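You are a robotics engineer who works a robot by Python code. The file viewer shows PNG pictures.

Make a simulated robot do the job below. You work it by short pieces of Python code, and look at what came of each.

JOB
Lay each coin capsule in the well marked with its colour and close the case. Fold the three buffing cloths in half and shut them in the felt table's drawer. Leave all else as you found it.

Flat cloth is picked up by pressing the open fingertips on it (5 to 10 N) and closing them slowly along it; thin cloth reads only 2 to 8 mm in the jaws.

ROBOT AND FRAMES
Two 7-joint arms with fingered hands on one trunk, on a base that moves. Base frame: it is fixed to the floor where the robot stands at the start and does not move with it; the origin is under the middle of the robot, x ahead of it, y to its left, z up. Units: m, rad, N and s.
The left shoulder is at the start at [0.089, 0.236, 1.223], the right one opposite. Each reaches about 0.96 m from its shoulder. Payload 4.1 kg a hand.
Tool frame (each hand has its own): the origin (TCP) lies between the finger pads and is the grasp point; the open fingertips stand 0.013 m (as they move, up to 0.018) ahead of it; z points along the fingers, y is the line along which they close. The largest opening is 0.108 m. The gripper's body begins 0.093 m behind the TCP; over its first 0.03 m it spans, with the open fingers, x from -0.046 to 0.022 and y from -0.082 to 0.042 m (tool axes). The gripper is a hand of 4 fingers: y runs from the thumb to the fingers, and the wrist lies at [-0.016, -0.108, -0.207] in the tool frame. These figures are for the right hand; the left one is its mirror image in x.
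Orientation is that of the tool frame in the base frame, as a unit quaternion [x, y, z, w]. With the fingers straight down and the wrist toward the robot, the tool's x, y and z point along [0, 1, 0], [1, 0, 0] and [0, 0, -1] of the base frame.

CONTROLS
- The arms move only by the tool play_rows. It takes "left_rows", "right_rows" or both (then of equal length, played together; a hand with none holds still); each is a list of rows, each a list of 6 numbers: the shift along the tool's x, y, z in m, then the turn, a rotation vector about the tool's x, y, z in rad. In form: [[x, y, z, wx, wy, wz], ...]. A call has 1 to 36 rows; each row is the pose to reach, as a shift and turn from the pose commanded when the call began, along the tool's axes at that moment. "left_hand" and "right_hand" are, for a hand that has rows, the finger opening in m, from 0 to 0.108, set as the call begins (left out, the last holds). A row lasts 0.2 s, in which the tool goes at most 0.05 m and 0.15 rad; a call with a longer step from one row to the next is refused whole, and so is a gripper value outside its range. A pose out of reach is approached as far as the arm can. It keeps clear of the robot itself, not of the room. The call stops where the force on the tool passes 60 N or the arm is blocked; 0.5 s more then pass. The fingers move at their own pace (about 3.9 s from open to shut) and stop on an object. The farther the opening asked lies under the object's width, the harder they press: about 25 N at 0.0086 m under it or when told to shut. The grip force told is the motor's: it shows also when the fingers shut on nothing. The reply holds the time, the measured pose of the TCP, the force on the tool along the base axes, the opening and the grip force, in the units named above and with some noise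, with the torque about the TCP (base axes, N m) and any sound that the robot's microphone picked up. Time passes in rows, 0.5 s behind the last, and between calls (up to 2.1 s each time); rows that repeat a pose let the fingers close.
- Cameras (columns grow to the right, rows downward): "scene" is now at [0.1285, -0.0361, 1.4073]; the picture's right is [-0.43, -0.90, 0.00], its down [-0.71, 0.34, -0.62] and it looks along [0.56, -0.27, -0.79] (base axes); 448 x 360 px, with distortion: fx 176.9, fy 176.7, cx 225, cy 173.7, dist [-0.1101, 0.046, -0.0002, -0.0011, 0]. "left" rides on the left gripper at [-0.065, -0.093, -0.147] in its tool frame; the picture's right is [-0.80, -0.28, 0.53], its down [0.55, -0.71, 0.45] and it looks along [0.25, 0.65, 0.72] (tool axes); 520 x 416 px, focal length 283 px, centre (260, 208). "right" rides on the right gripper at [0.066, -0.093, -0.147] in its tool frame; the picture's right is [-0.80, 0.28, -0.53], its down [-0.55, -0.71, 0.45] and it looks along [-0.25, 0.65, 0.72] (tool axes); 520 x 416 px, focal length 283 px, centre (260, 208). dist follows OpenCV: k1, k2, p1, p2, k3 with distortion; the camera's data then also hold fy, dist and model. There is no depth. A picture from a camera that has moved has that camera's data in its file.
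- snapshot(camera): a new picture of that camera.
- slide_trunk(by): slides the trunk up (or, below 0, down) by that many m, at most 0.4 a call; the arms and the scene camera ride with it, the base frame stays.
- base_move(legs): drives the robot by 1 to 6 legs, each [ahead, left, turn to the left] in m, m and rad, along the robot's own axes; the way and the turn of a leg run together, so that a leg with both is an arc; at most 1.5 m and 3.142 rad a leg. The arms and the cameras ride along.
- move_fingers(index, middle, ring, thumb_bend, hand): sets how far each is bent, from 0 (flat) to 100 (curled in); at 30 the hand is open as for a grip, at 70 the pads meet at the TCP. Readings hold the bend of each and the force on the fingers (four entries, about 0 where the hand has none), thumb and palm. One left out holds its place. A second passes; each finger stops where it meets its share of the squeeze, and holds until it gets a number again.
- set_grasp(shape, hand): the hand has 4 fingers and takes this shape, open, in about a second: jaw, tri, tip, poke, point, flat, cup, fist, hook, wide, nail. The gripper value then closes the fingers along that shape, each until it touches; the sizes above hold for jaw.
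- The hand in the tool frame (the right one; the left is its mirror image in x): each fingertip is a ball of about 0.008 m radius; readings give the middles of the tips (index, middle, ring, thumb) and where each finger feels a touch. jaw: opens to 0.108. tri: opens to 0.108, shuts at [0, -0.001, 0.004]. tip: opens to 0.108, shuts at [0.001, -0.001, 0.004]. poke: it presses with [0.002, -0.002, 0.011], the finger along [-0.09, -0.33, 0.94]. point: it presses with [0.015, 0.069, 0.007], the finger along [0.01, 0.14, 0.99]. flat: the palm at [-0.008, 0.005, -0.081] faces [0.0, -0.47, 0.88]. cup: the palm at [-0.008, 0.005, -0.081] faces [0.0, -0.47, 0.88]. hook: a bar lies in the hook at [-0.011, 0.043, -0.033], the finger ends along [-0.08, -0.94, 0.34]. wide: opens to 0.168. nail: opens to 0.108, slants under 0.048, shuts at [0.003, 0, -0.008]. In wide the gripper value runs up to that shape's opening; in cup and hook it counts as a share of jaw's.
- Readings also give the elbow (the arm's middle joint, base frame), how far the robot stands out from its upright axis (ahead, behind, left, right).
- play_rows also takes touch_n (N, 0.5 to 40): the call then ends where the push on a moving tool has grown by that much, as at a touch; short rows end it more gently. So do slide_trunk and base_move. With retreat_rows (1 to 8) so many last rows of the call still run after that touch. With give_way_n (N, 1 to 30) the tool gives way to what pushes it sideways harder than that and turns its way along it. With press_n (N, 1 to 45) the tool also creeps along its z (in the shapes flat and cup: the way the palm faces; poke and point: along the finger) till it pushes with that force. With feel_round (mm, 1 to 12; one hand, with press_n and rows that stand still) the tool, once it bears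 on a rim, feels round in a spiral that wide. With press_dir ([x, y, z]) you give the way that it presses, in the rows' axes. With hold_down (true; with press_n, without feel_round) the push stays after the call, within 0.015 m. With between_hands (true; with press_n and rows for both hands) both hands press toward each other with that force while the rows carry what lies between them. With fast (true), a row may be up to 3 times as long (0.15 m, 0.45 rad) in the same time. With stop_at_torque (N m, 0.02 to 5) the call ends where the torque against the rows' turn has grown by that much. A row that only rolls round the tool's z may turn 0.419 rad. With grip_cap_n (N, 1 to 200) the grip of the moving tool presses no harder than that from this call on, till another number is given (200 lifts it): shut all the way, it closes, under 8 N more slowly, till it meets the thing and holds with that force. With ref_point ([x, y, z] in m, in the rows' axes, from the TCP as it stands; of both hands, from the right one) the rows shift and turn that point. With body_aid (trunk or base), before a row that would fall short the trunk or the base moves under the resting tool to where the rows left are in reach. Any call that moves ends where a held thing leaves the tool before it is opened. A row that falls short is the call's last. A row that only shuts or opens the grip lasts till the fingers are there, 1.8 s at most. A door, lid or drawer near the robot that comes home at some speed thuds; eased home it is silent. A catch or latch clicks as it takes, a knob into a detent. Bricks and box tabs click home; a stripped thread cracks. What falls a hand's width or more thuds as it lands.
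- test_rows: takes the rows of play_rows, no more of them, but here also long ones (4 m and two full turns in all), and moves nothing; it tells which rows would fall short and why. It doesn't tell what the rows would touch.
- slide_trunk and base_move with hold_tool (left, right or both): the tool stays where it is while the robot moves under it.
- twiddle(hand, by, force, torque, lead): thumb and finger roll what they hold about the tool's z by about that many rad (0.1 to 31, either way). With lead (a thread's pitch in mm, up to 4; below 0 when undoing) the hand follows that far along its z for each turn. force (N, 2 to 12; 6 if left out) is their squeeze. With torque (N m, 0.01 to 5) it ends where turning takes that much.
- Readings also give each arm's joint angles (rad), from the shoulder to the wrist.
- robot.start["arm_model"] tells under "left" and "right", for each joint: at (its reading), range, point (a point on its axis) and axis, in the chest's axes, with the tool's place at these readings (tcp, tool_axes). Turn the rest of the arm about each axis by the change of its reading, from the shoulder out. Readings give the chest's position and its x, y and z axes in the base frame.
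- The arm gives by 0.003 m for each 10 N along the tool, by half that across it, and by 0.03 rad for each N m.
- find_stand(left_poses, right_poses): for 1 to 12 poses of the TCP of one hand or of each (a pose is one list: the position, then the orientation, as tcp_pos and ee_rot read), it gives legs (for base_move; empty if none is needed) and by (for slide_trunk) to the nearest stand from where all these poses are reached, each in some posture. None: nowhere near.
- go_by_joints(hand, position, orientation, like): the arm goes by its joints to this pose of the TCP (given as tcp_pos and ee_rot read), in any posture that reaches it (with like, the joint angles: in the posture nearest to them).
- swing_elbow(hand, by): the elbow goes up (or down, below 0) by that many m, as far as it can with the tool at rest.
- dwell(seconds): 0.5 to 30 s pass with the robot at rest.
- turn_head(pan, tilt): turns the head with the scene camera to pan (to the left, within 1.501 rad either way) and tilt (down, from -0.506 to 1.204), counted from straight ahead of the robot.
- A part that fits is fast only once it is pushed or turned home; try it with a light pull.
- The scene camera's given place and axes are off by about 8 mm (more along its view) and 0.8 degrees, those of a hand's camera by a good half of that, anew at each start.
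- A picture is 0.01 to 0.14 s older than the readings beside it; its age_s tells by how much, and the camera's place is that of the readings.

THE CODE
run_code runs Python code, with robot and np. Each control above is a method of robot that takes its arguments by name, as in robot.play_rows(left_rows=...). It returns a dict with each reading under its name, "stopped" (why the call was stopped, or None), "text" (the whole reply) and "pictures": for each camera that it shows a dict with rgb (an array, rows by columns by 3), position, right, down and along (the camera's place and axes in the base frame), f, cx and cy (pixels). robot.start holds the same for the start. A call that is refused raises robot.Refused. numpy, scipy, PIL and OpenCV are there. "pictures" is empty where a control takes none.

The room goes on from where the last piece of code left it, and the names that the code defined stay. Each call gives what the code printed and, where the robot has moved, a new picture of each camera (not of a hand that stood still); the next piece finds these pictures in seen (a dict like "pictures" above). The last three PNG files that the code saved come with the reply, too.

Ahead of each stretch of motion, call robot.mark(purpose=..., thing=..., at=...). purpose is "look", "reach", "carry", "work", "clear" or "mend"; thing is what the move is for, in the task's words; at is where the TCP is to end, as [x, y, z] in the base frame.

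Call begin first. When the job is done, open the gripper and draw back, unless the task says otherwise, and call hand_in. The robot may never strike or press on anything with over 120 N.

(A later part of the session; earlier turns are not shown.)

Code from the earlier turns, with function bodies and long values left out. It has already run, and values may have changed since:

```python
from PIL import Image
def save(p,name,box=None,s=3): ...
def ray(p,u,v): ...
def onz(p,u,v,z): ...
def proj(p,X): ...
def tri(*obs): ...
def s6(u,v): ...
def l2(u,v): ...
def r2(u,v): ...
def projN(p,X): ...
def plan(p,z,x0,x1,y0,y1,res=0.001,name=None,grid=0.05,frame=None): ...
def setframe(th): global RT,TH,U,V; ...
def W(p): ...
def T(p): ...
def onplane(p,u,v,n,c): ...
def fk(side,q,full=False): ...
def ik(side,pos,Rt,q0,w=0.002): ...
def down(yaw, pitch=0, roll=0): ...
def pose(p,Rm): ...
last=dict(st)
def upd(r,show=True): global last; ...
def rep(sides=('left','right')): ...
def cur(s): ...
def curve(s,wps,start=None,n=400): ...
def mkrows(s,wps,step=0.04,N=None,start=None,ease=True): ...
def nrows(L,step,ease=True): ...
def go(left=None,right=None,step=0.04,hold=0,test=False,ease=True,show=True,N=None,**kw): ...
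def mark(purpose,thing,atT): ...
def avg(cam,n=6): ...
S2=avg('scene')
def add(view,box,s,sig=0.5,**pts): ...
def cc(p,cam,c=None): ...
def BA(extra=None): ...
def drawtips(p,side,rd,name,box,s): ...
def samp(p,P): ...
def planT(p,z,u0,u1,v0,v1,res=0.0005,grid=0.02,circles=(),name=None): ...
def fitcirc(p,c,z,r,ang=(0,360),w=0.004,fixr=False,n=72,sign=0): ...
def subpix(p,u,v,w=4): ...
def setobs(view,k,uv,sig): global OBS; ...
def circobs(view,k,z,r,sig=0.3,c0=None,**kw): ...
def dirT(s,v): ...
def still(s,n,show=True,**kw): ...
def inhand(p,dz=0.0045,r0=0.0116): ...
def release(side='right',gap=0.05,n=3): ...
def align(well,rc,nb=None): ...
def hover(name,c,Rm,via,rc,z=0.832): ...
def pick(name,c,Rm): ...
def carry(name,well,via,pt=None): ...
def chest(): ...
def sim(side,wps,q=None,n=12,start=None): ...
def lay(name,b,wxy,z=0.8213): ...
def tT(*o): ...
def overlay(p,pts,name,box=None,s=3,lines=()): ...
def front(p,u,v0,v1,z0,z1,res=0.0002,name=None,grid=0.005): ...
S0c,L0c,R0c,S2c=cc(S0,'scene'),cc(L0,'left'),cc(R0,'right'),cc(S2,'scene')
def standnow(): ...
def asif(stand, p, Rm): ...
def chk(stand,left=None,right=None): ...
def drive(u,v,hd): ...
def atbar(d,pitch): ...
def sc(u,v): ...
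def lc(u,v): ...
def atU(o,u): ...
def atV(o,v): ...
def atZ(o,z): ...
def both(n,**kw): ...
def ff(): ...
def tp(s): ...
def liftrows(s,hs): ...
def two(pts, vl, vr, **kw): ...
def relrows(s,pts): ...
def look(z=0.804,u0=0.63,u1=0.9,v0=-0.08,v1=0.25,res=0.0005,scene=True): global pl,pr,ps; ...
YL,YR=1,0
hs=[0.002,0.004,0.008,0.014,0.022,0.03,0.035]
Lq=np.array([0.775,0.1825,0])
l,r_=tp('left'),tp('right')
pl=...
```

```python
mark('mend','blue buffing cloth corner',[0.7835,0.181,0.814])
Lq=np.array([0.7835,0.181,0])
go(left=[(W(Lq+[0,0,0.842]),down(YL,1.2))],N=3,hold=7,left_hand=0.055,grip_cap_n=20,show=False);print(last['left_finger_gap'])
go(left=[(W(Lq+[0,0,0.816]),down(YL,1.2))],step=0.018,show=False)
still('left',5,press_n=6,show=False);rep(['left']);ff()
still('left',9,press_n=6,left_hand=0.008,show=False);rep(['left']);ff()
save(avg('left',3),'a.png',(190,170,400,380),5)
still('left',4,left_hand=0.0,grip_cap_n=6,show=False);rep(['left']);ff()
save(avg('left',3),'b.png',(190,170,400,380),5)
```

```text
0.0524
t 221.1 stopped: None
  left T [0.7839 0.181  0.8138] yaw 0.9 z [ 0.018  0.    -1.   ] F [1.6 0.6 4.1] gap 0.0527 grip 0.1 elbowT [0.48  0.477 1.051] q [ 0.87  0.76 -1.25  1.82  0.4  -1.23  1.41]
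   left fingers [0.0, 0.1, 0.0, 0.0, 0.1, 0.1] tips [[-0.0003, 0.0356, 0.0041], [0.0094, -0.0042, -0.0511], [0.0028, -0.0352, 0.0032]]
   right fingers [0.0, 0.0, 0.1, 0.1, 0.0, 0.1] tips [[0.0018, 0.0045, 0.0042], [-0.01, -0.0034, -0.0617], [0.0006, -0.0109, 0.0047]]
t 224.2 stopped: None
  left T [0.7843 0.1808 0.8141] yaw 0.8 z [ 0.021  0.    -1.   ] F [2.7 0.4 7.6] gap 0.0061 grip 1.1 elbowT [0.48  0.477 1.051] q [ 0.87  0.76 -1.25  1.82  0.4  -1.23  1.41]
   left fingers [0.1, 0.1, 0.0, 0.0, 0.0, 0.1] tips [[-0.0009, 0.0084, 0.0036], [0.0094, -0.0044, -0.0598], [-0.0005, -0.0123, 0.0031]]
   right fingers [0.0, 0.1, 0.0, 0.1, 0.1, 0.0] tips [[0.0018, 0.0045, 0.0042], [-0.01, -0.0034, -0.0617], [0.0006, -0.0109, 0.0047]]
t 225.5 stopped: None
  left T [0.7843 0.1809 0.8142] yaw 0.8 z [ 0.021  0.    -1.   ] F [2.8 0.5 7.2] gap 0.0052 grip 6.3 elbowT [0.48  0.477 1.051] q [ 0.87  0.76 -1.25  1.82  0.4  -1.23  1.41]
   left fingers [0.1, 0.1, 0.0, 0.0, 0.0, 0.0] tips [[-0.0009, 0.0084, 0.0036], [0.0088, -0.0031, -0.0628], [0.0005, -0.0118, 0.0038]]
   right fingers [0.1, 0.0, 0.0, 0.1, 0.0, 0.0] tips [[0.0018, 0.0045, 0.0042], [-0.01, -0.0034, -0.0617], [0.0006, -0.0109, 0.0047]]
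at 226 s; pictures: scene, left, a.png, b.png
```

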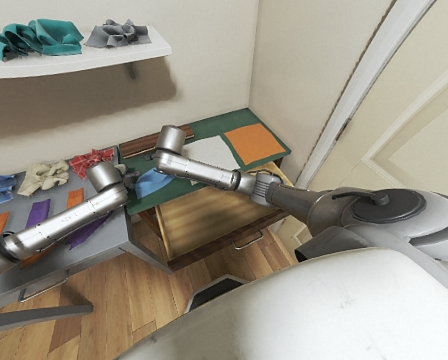

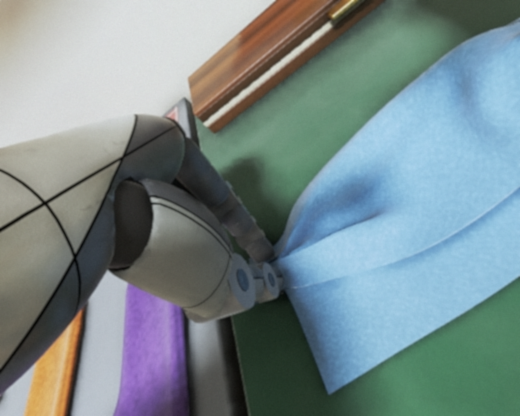

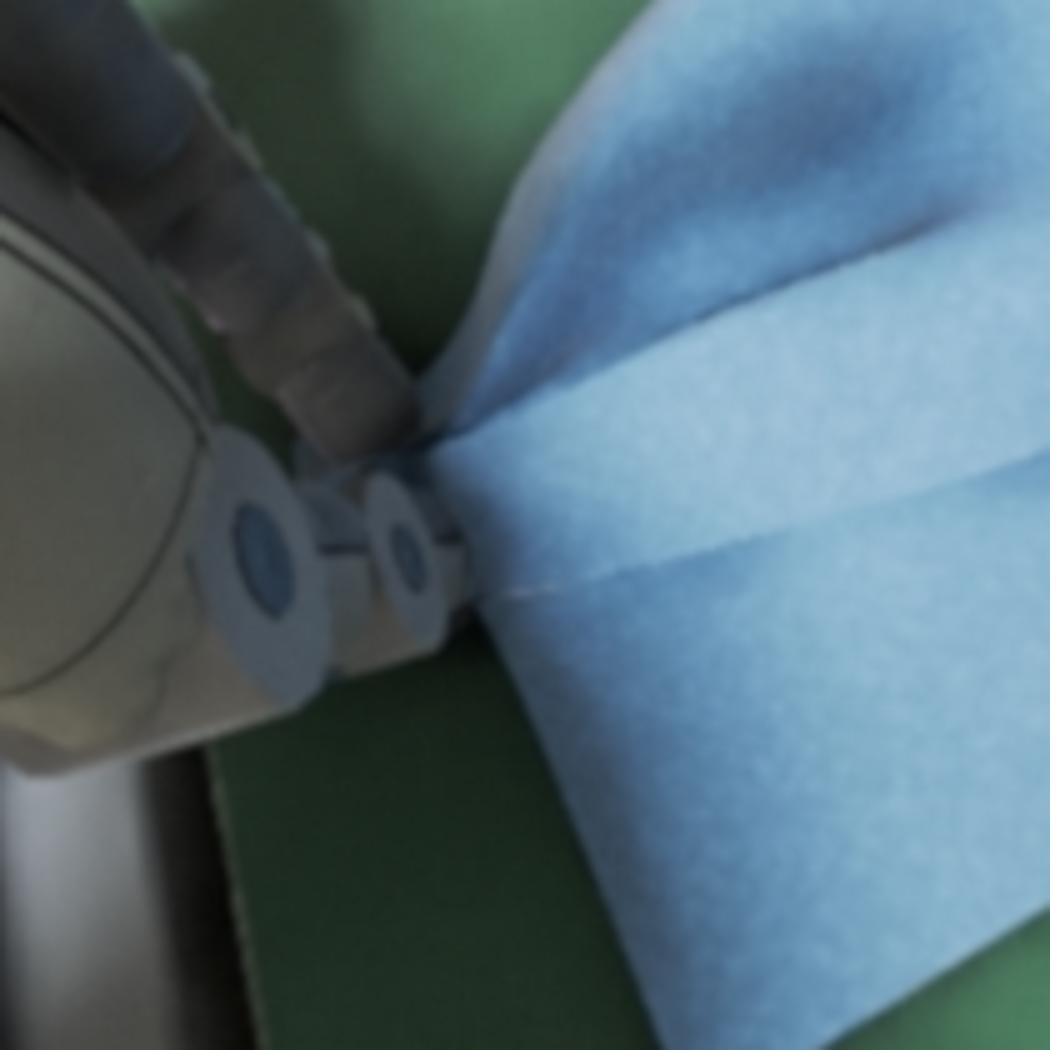

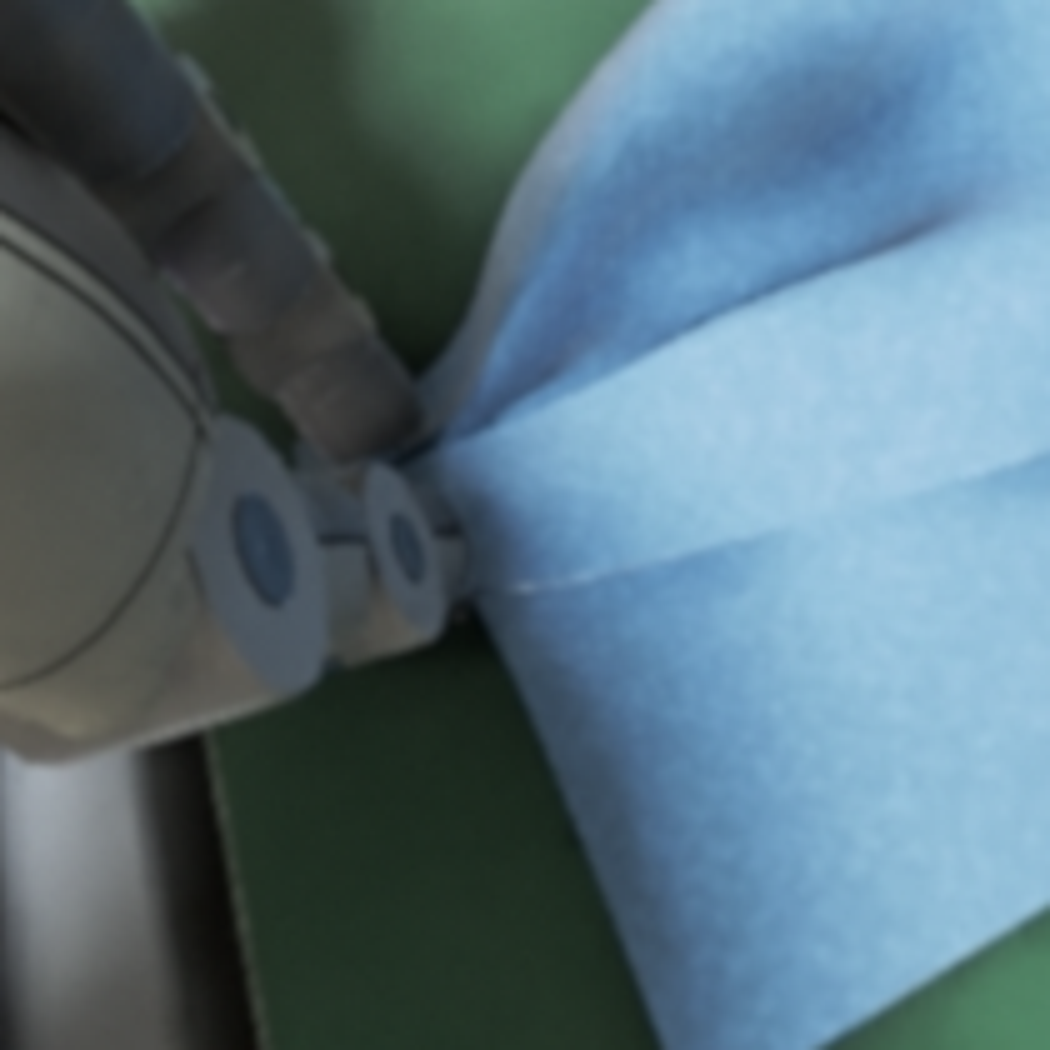

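```python
mark('carry','blue buffing cloth',[0.70,-0.01,1.05])
upd(robot.play_rows(left_rows=liftrows('left',[0.002,0.005,0.01,0.018,0.028,0.04,0.046])),False);rep(['left']);ff()
if last['stopped'] is None:
    l,r_=tp('left'),tp('right')
    go(left=[(W([0.783,l[1],0.885]),None),(W([0.762,l[1],0.945]),None)],right=[(W([0.785,r_[1],0.885]),None),(W([0.762,r_[1],0.945]),None)],step=0.018,show=False);rep();ff()
Sx=cc(avg('scene',6),'scene');pl,pr=cc(avg('left',3),'left'),cc(avg('right',3),'right')
a=front(Sx,0.76,-0.08,0.25,0.72,0.98,res=0.0006,grid=0.02);b=front(pr,0.76,-0.08,0.25,0.72,0.98,res=0.0006,grid=0.02);c=front(pl,0.76,-0.08,0.25,0.72,0.98,res=0.0006,grid=0.02)
Image.fromarray(np.hstack([a,b,c])).save('a.png')
```

```text
t 227.4 stopped: None
  left T [0.7841 0.181  0.8583] yaw 0.8 z [ 0.018  0.    -1.   ] F [ 0.6  1.3 -2.3] gap 0.0045 grip 6.7 elbowT [0.486 0.484 1.071] q [ 0.92  0.8  -1.2   1.9   0.47 -1.31  1.39]
   left fingers [0.0, 0.0, 0.1, 0.1, 0.0, 0.0] tips [[-0.0009, 0.0084, 0.0036], [0.0088, -0.0031, -0.0628], [-0.0004, -0.0112, 0.0028]]
   right fingers [0.1, 0.1, 0.0, 0.0, 0.1, 0.0] tips [[0.0018, 0.0045, 0.0042], [-0.01, -0.0034, -0.0617], [0.0006, -0.0109, 0.0047]]
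t 229.3 stopped: None
  left T [0.7616 0.1813 0.9439] yaw 0.9 z [ 0.018  0.    -1.   ] F [ 3.1 -0.4 -0.5] gap 0.005 grip 6.1 elbowT [0.494 0.5   1.115] q [ 1.01  0.88 -1.13  2.08  0.61 -1.46  1.4 ]
  right T [ 0.7615 -0.0088  0.9451] yaw 0.0 z [ 0.01   0.002 -1.   ] F [ 0.  -0.1 -0.3] gap 0.0 grip 4.9 elbowT [ 0.477 -0.244  0.956] q [ 0.75  0.26 -0.67  1.9   0.2  -1.82  0.92]
   left fingers [0.1, 0.0, 0.0, 0.0, 0.1, 0.1] tips [[-0.0009, 0.0084, 0.0036], [0.0088, -0.0031, -0.0628], [-0.0004, -0.0112, 0.0028]]
   right fingers [0.0, 0.0, 0.0, 0.0, 0.0, 0.0] tips [[0.0018, 0.0045, 0.0042], [-0.01, -0.0034, -0.0617], [0.0006, -0.0109, 0.0047]]
at 230 s; pictures: scene, right, left, a.png
```

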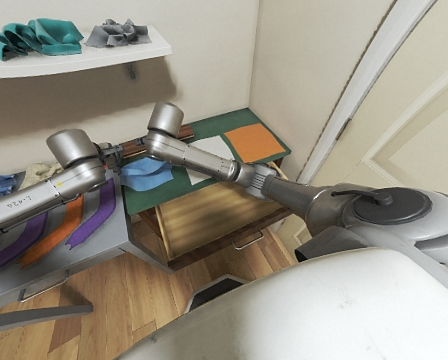

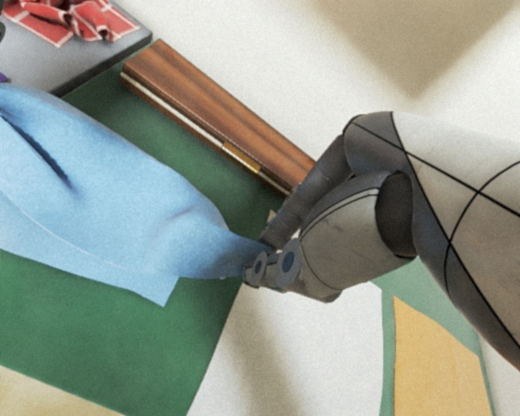

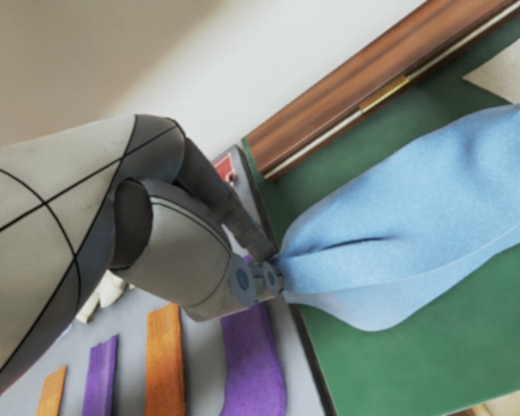

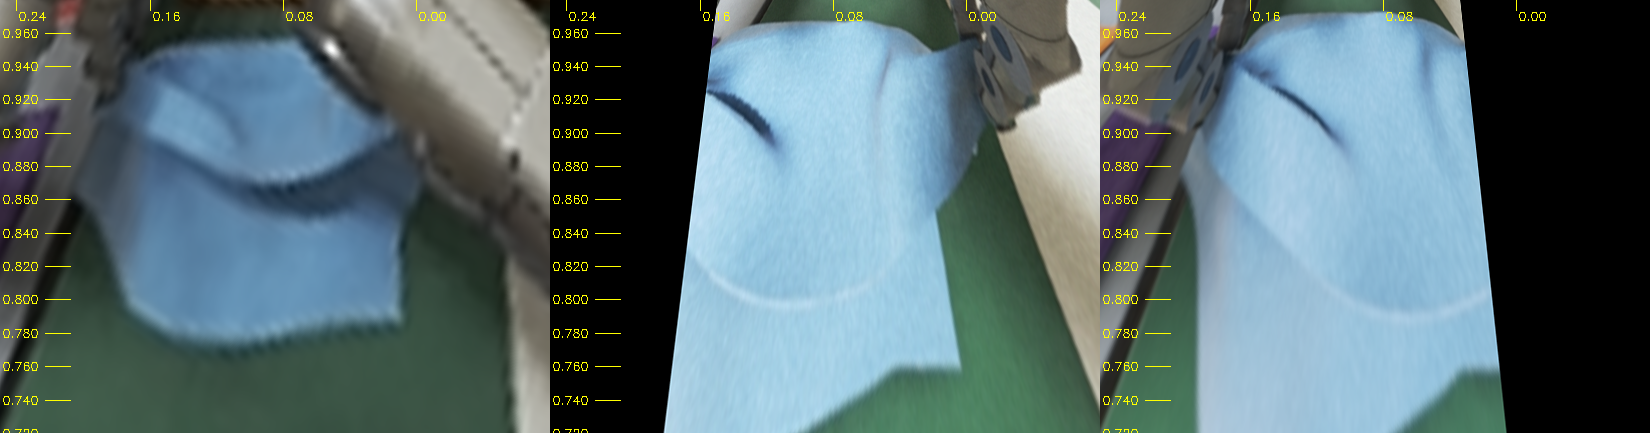

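```python
upd(robot.slide_trunk(by=0.11));ff()
Sx=cc(avg('scene',8),'scene');pl,pr=cc(avg('left',3),'left'),cc(avg('right',3),'right')
a=front(Sx,0.765,-0.08,0.25,0.79,1.09,res=0.0004,grid=0.02)
Image.fromarray(a).save('a.png');save(pl,'b.png',None,2);save(pr,'c.png',None,2)
```

```text
t 232.0 stopped: None
  left T [0.7619 0.1808 1.0533] yaw 0.9 z [ 0.018  0.    -1.   ] F [1.9 2.3 2.8] gap 0.005 grip 6.3 elbowT [0.495 0.5   1.226] q [ 1.01  0.88 -1.14  2.09  0.61 -1.46  1.41]
  right T [ 0.7622 -0.0084  1.0542] yaw 0.0 z [ 0.008  0.001 -1.   ] F [-0.8 -0.   1.7] gap 0.0 grip 4.7 elbowT [ 0.478 -0.246  1.067] q [ 0.75  0.26 -0.68  1.9   0.21 -1.82  0.93]
   left fingers [0.0, 0.0, 0.0, 0.0, 0.0, 0.0] tips [[-0.0009, 0.0084, 0.0036], [0.0088, -0.0031, -0.0628], [-0.0004, -0.0112, 0.0028]]
   right fingers [0.0, 0.1, 0.0, 0.1, 0.0, 0.0] tips [[0.0018, 0.0045, 0.0042], [-0.01, -0.0034, -0.0617], [0.0006, -0.0109, 0.0047]]
at 233 s; pictures: scene, right, left, a.png, b.png, c.png
```

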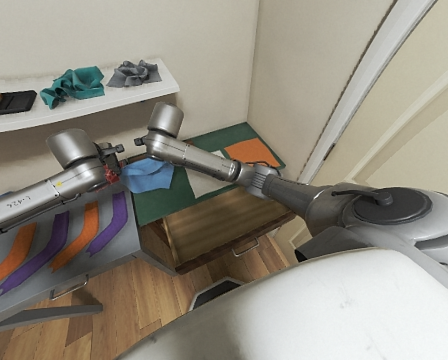

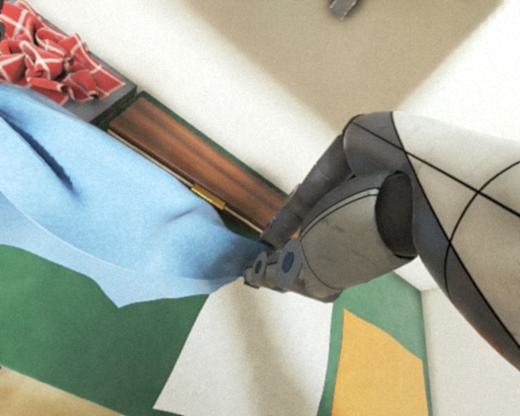

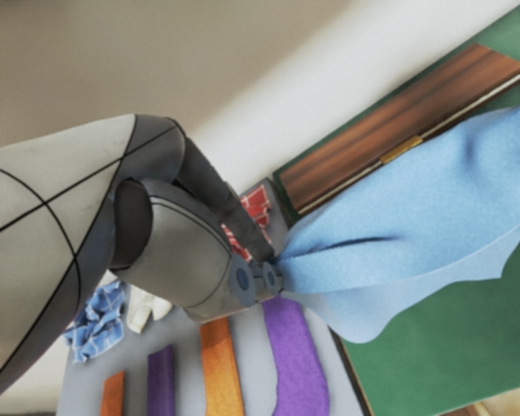

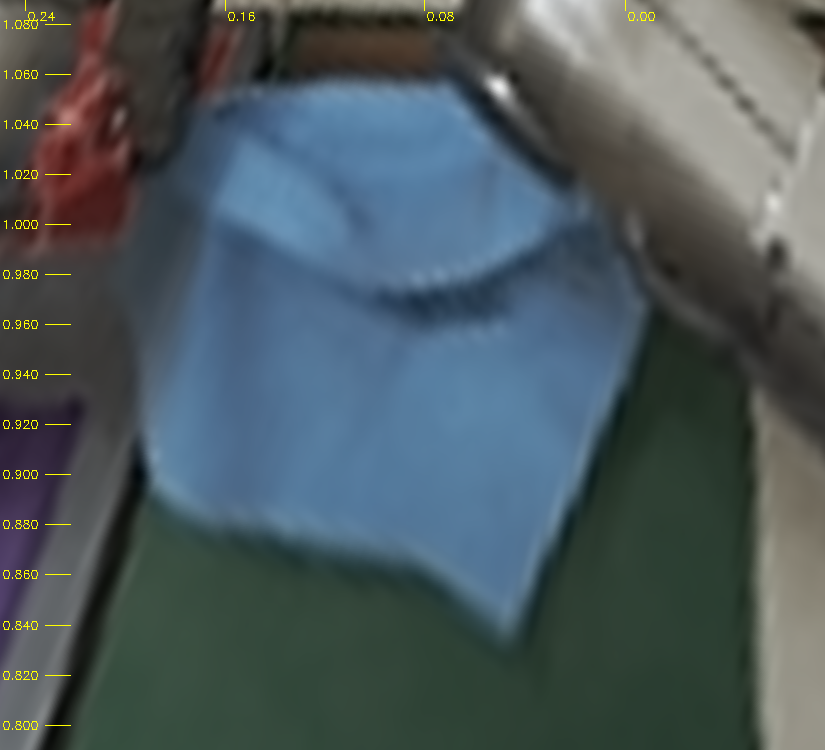

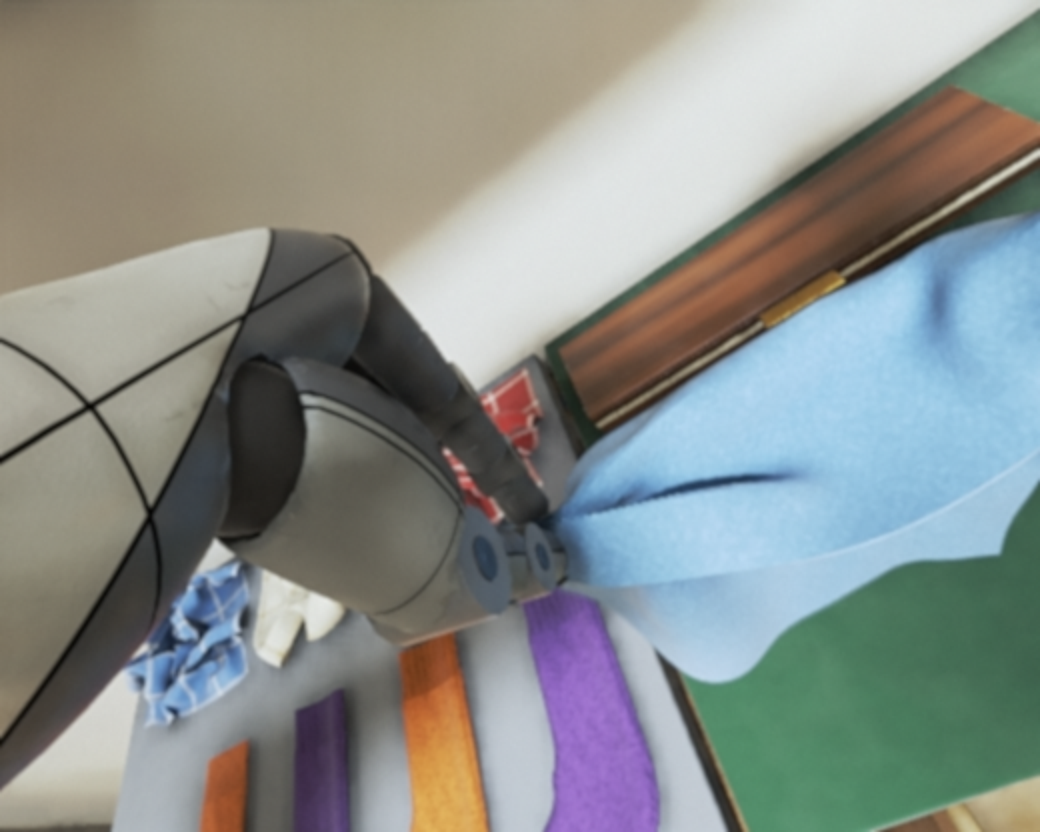

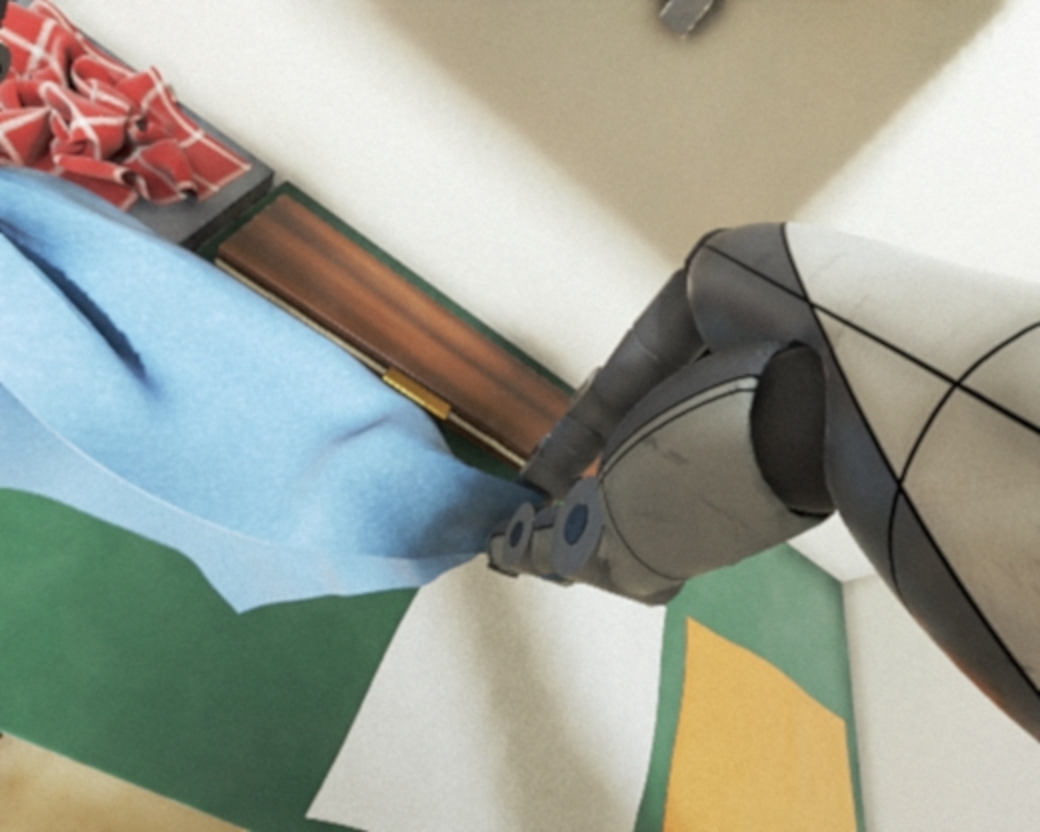

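```python
S2c=cc(S2,'scene')
print('shelf FR top',tT((S0c,561/3,103/3),(S2c,210,65.5),(Sx,178,86)))
print('shelf FR bottom',tT((S0c,563/3,124/3),(S2c,211,75),(Sx,179,92)))
save(Sx,'a.png',(100,40,200,140),8)
VL,VR=0.187,-0.010
wlA=[(W([0.84,0.184,1.02]),down(0,28)),(W([0.922,VL,0.995]),down(0,40))]
wrA=[(W([0.84,-0.009,1.05]),down(0,28)),(W([0.922,VR,1.035]),down(0,40))]
wlB=[(W([0.895,VL,0.96]),down(0,38)),(W([0.775,VL,0.86]),down(0,12)),(W([0.742,VL,0.822]),down(0,0.5))]
wrB=[(W([0.895,VR,1.0]),down(0,38)),(W([0.745,VR,0.875]),down(0,12)),(W([0.702,VR,0.822]),down(0,0.5))]
go(left=wlA+wlB,right=wrA+wrB,test=True,step=0.025)
for x in sim('right',wrA+wrB,n=6): print(x[0].round(2),round(x[1],4),x[2],x[3])
```

```text
shelf FR top (array([ 0.7951, -0.1013,  1.2752]), array([0.001 , 0.001 , 0.0016]))
shelf FR bottom (array([ 0.7897, -0.1001,  1.258 ]), array([0.0007, 0.0015, 0.0019]))
24 rows; every row is in reach
left fingertips at the last pose, as now bent (base frame): [[0.77, 0.076, 0.819], [0.76, 0.088, 0.886], [0.761, 0.106, 0.894], [0.751, 0.079, 0.82]]
right fingertips at the last pose, as now bent (base frame): [[0.699, -0.11, 0.818], [0.688, -0.119, 0.885], [0.683, -0.137, 0.892], [0.682, -0.109, 0.818]]
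[ 0.7   0.31 -0.77  1.87 -0.04 -1.55  0.99] 0.0 [ 0.4637 -0.2654  1.055 ] [ 0.6331 -0.0249  1.2209]
[ 0.69  0.33 -0.83  1.66 -0.31 -1.2   1.14] 0.0 [ 0.4614 -0.2714  1.0544] [ 0.6618 -0.0256  1.1658]
[ 0.69  0.31 -0.86  1.41 -0.51 -0.96  1.33] 0.0 [ 0.4585 -0.2623  1.0494] [ 0.6899 -0.0263  1.1036]
[ 0.57  0.32 -0.9   1.56 -0.43 -1.08  1.26] 0.0 [ 0.4199 -0.2752  1.0208] [ 0.6384 -0.0263  1.074 ]
[ 0.48  0.32 -0.93  1.69 -0.25 -1.25  1.16] 0.0 [ 0.3908 -0.2818  1.0032] [ 0.6018 -0.0263  1.0613]
[ 0.43  0.3  -0.94  1.68 -0.06 -1.34  1.1 ] 0.0 [ 0.3699 -0.2779  0.9905] [ 0.5919 -0.0263  1.028 ]
at 233 s; pictures: scene, a.png
```

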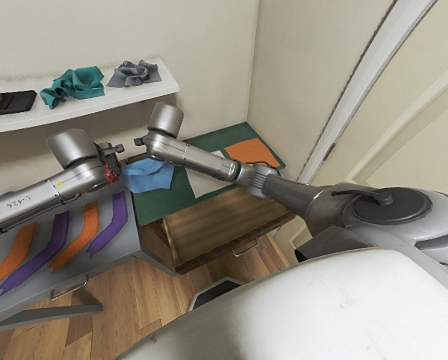

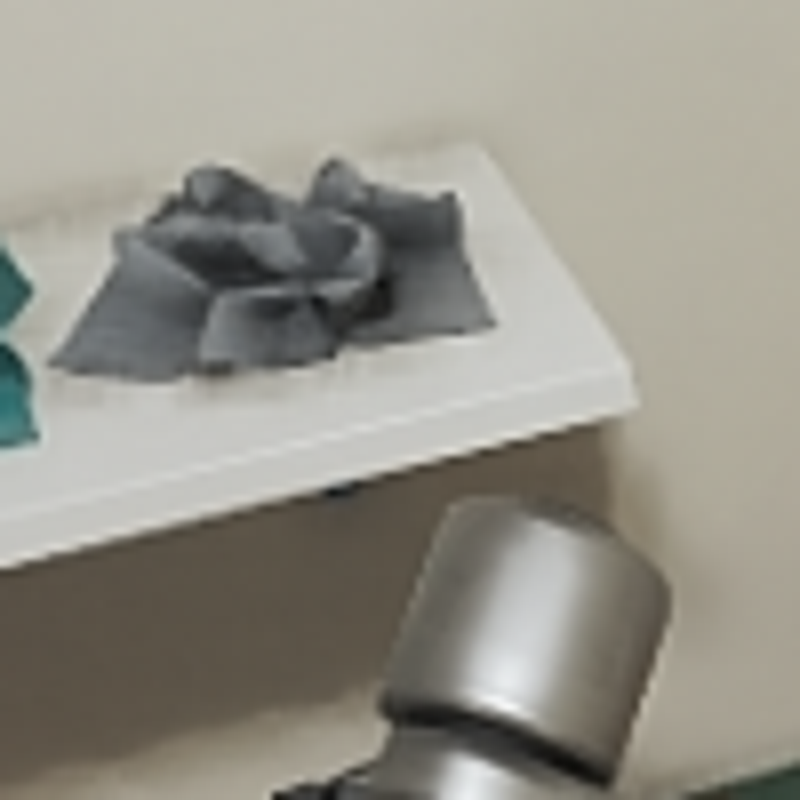

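```python
mark('mend','spread the blue buffing cloth',[0.702,VR,0.815])
go(left=wlA,right=wrA,step=0.025,hold=2);ff()
Sx=cc(avg('scene',8),'scene');pl,pr=cc(avg('left',3),'left'),cc(avg('right',3),'right')
a=front(Sx,0.922,-0.08,0.25,0.79,1.07,res=0.0006,grid=0.02);b=front(pr,0.922,-0.08,0.25,0.79,1.07,res=0.0006,grid=0.02);c=front(pl,0.922,-0.08,0.25,0.79,1.07,res=0.0006,grid=0.02)
Image.fromarray(np.hstack([a,b,c])).save('a.png')
```

```text
t 236.4 stopped: None
  left T [0.9224 0.1881 0.9961] yaw 0.3 z [ 0.644  0.002 -0.765] F [1.5 0.9 1.7] gap 0.0052 grip 6.1 elbowT [0.48  0.451 1.132] q [ 0.83  0.67 -1.21  1.45 -0.44 -0.91  1.76]
  right T [ 0.9215 -0.0105  1.0357] yaw -0.2 z [ 0.641  0.002 -0.768] F [-0.1 -1.7 -0.9] gap 0.0 grip 5.1 elbowT [ 0.468 -0.259  1.059] q [ 0.72  0.3  -0.83  1.41 -0.49 -0.96  1.3 ]
   left fingers [0.0, 0.1, 0.0, 0.0, 0.1, 0.1] tips [[-0.0009, 0.0084, 0.0036], [0.0088, -0.0031, -0.0628], [-0.0004, -0.0112, 0.0028]]
   right fingers [0.0, 0.0, 0.0, 0.0, 0.1, 0.0] tips [[0.0023, 0.0037, 0.005], [-0.01, -0.0034, -0.0617], [0.0006, -0.0109, 0.0047]]
at 237 s; pictures: scene, right, left, a.png
```

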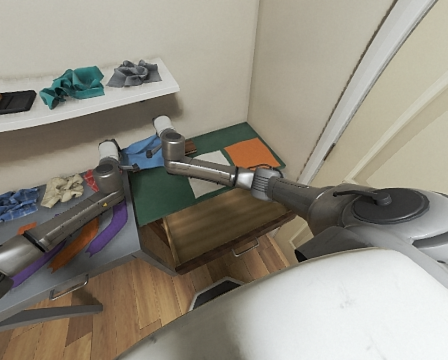

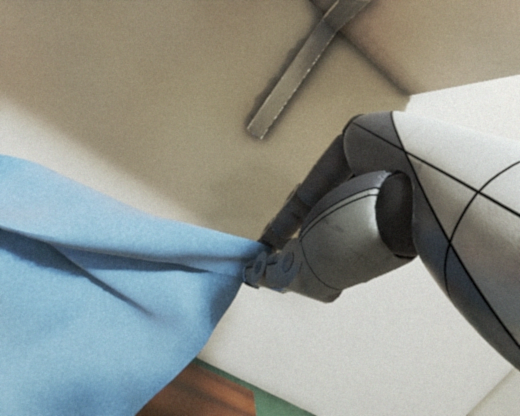

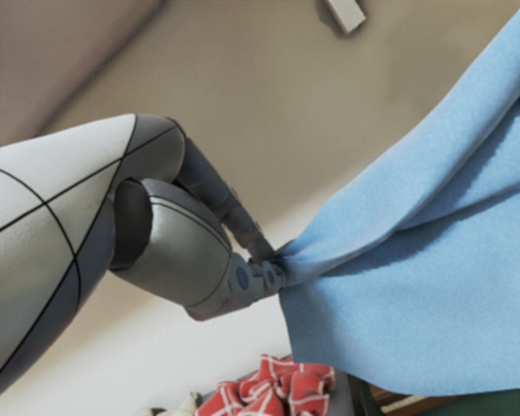

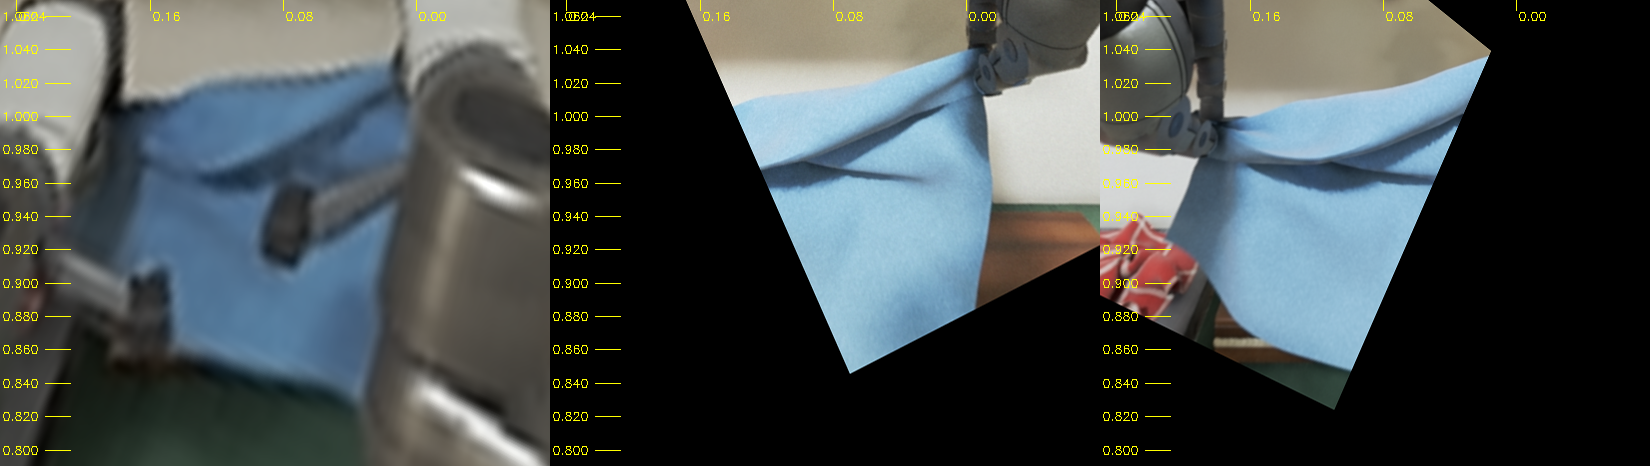

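```python
wlB=[(W([0.91,0.187,0.945]),down(0,34)),(W([0.85,0.185,0.865]),down(0,10)),(W([0.815,0.183,0.826]),down(0,0.0))]
wrB=[(W([0.895,-0.002,1.0]),down(0,36)),(W([0.80,0.0,0.89]),down(0,12)),(W([0.745,0.0,0.83]),down(0,0.5))]
go(left=wlB,right=wrB,step=0.02);ff()
look(u0=0.66,u1=0.98)
```

```text
t 241.1 stopped: None
  left T [0.8153 0.1832 0.8258] yaw 0.0 z [ 0.003  0.003 -1.   ] F [ 3.6 -0.7  2.1] gap 0.0034 grip 5.8 elbowT [0.486 0.442 1.135] q [ 0.87  0.65 -1.38  1.5   0.35 -0.98  1.43]
  right T [ 0.7458 -0.0011  0.8296] yaw 0.0 z [ 0.01  -0.006 -1.   ] F [ 0.7 -0.5  0.7] gap 0.0 grip 5.2 elbowT [ 0.395 -0.256  1.001] q [ 0.5   0.25 -0.89  1.57 -0.02 -1.31  1.05]
   left fingers [0.0, 0.1, 0.1, 0.0, 0.1, 0.0] tips [[-0.0009, 0.0084, 0.0036], [0.0088, -0.0031, -0.0628], [-0.0004, -0.0112, 0.0028]]
   right fingers [0.0, 0.0, 0.0, 0.0, 0.0, 0.1] tips [[0.0023, 0.0037, 0.005], [-0.01, -0.0034, -0.0617], [0.0006, -0.0109, 0.0047]]
at 241 s; pictures: scene, right, left, a.png, b.png
```

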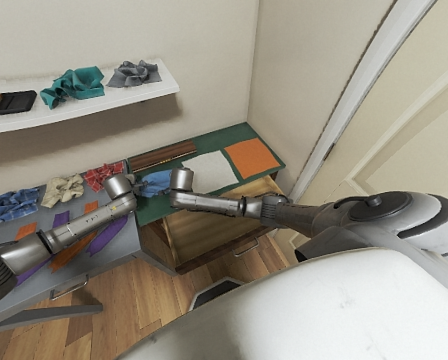

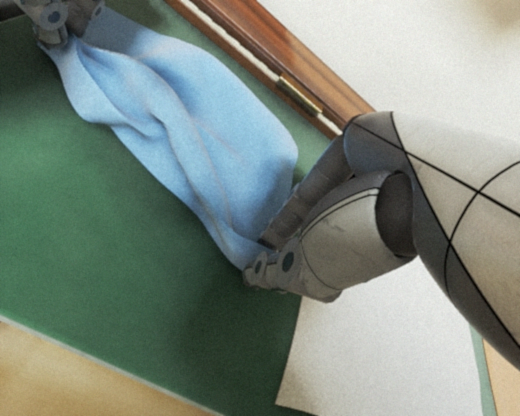

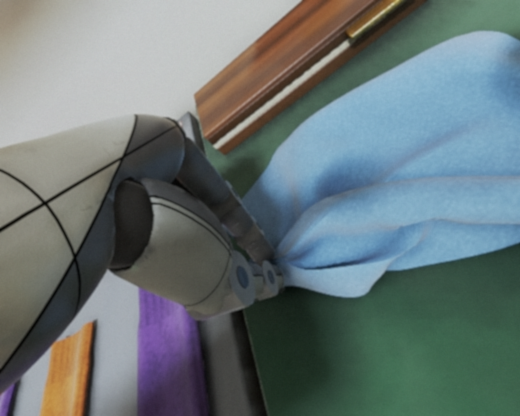

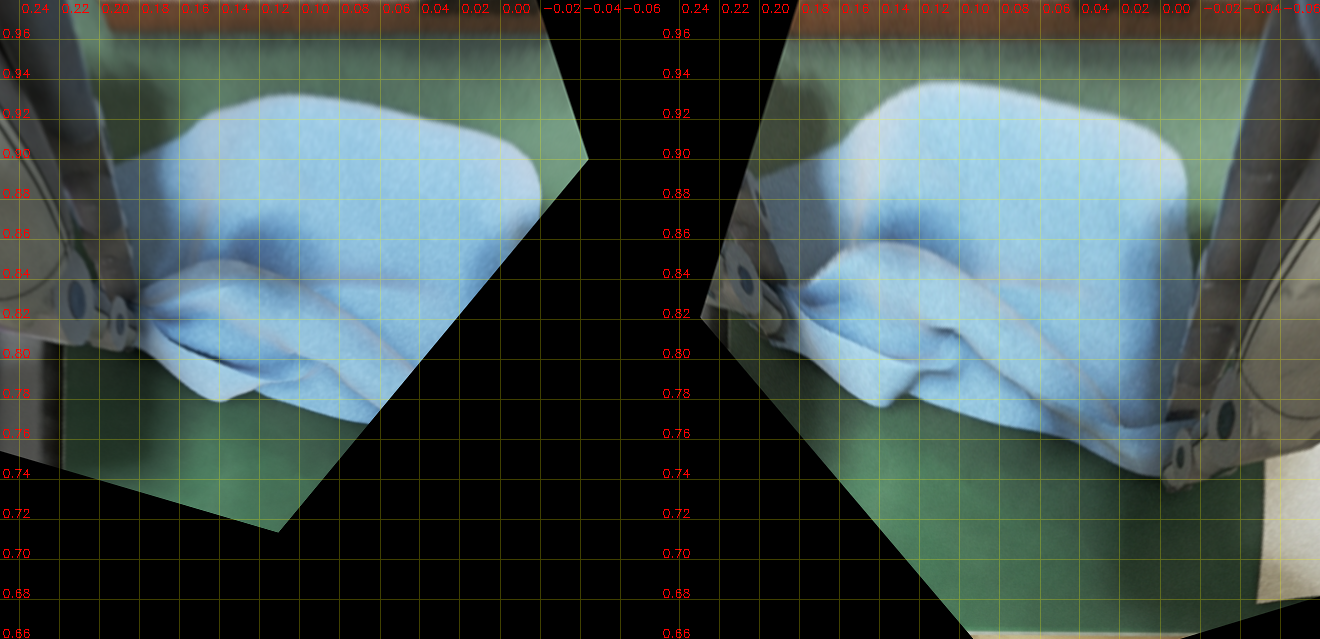

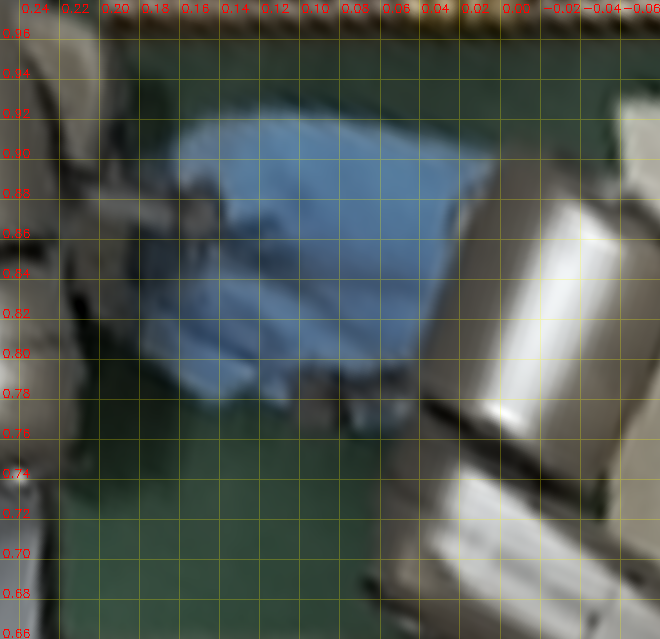

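```python
pts=[[0,0,0]]*3+[[-0.003,0,0.004],[-0.008,0,0.014],[-0.016,0,0.03],[-0.03,0,0.048],[-0.045,0,0.058],[-0.052,0,0.06]]
upd(robot.play_rows(left_rows=relrows('left',pts),left_hand=0.045,grip_cap_n=20))
look(u0=0.68,u1=0.98,scene=False);save(pl,'b.png',(220,120,520,400),4);save(pr,'c.png',(0,0,300,300),4)
```

```text
t 244.3 stopped: None
  left T [0.7634 0.1832 0.8863] yaw 0.0 z [ 0.003  0.003 -1.   ] F [ 2.8 -0.6  1.3] gap 0.0448 grip 0.1 elbowT [0.474 0.483 1.158] q [ 0.87  0.78 -1.35  1.82  0.35 -1.17  1.48]
  right T [ 0.7459 -0.0011  0.8294] yaw 0.0 z [ 0.01  -0.006 -1.   ] F [ 0.5 -0.6  0.8] gap 0.0 grip 5.0 elbowT [ 0.395 -0.256  1.001] q [ 0.5   0.25 -0.89  1.57 -0.02 -1.31  1.05]
at 244 s; pictures: scene, left, a.png, b.png, c.png
```

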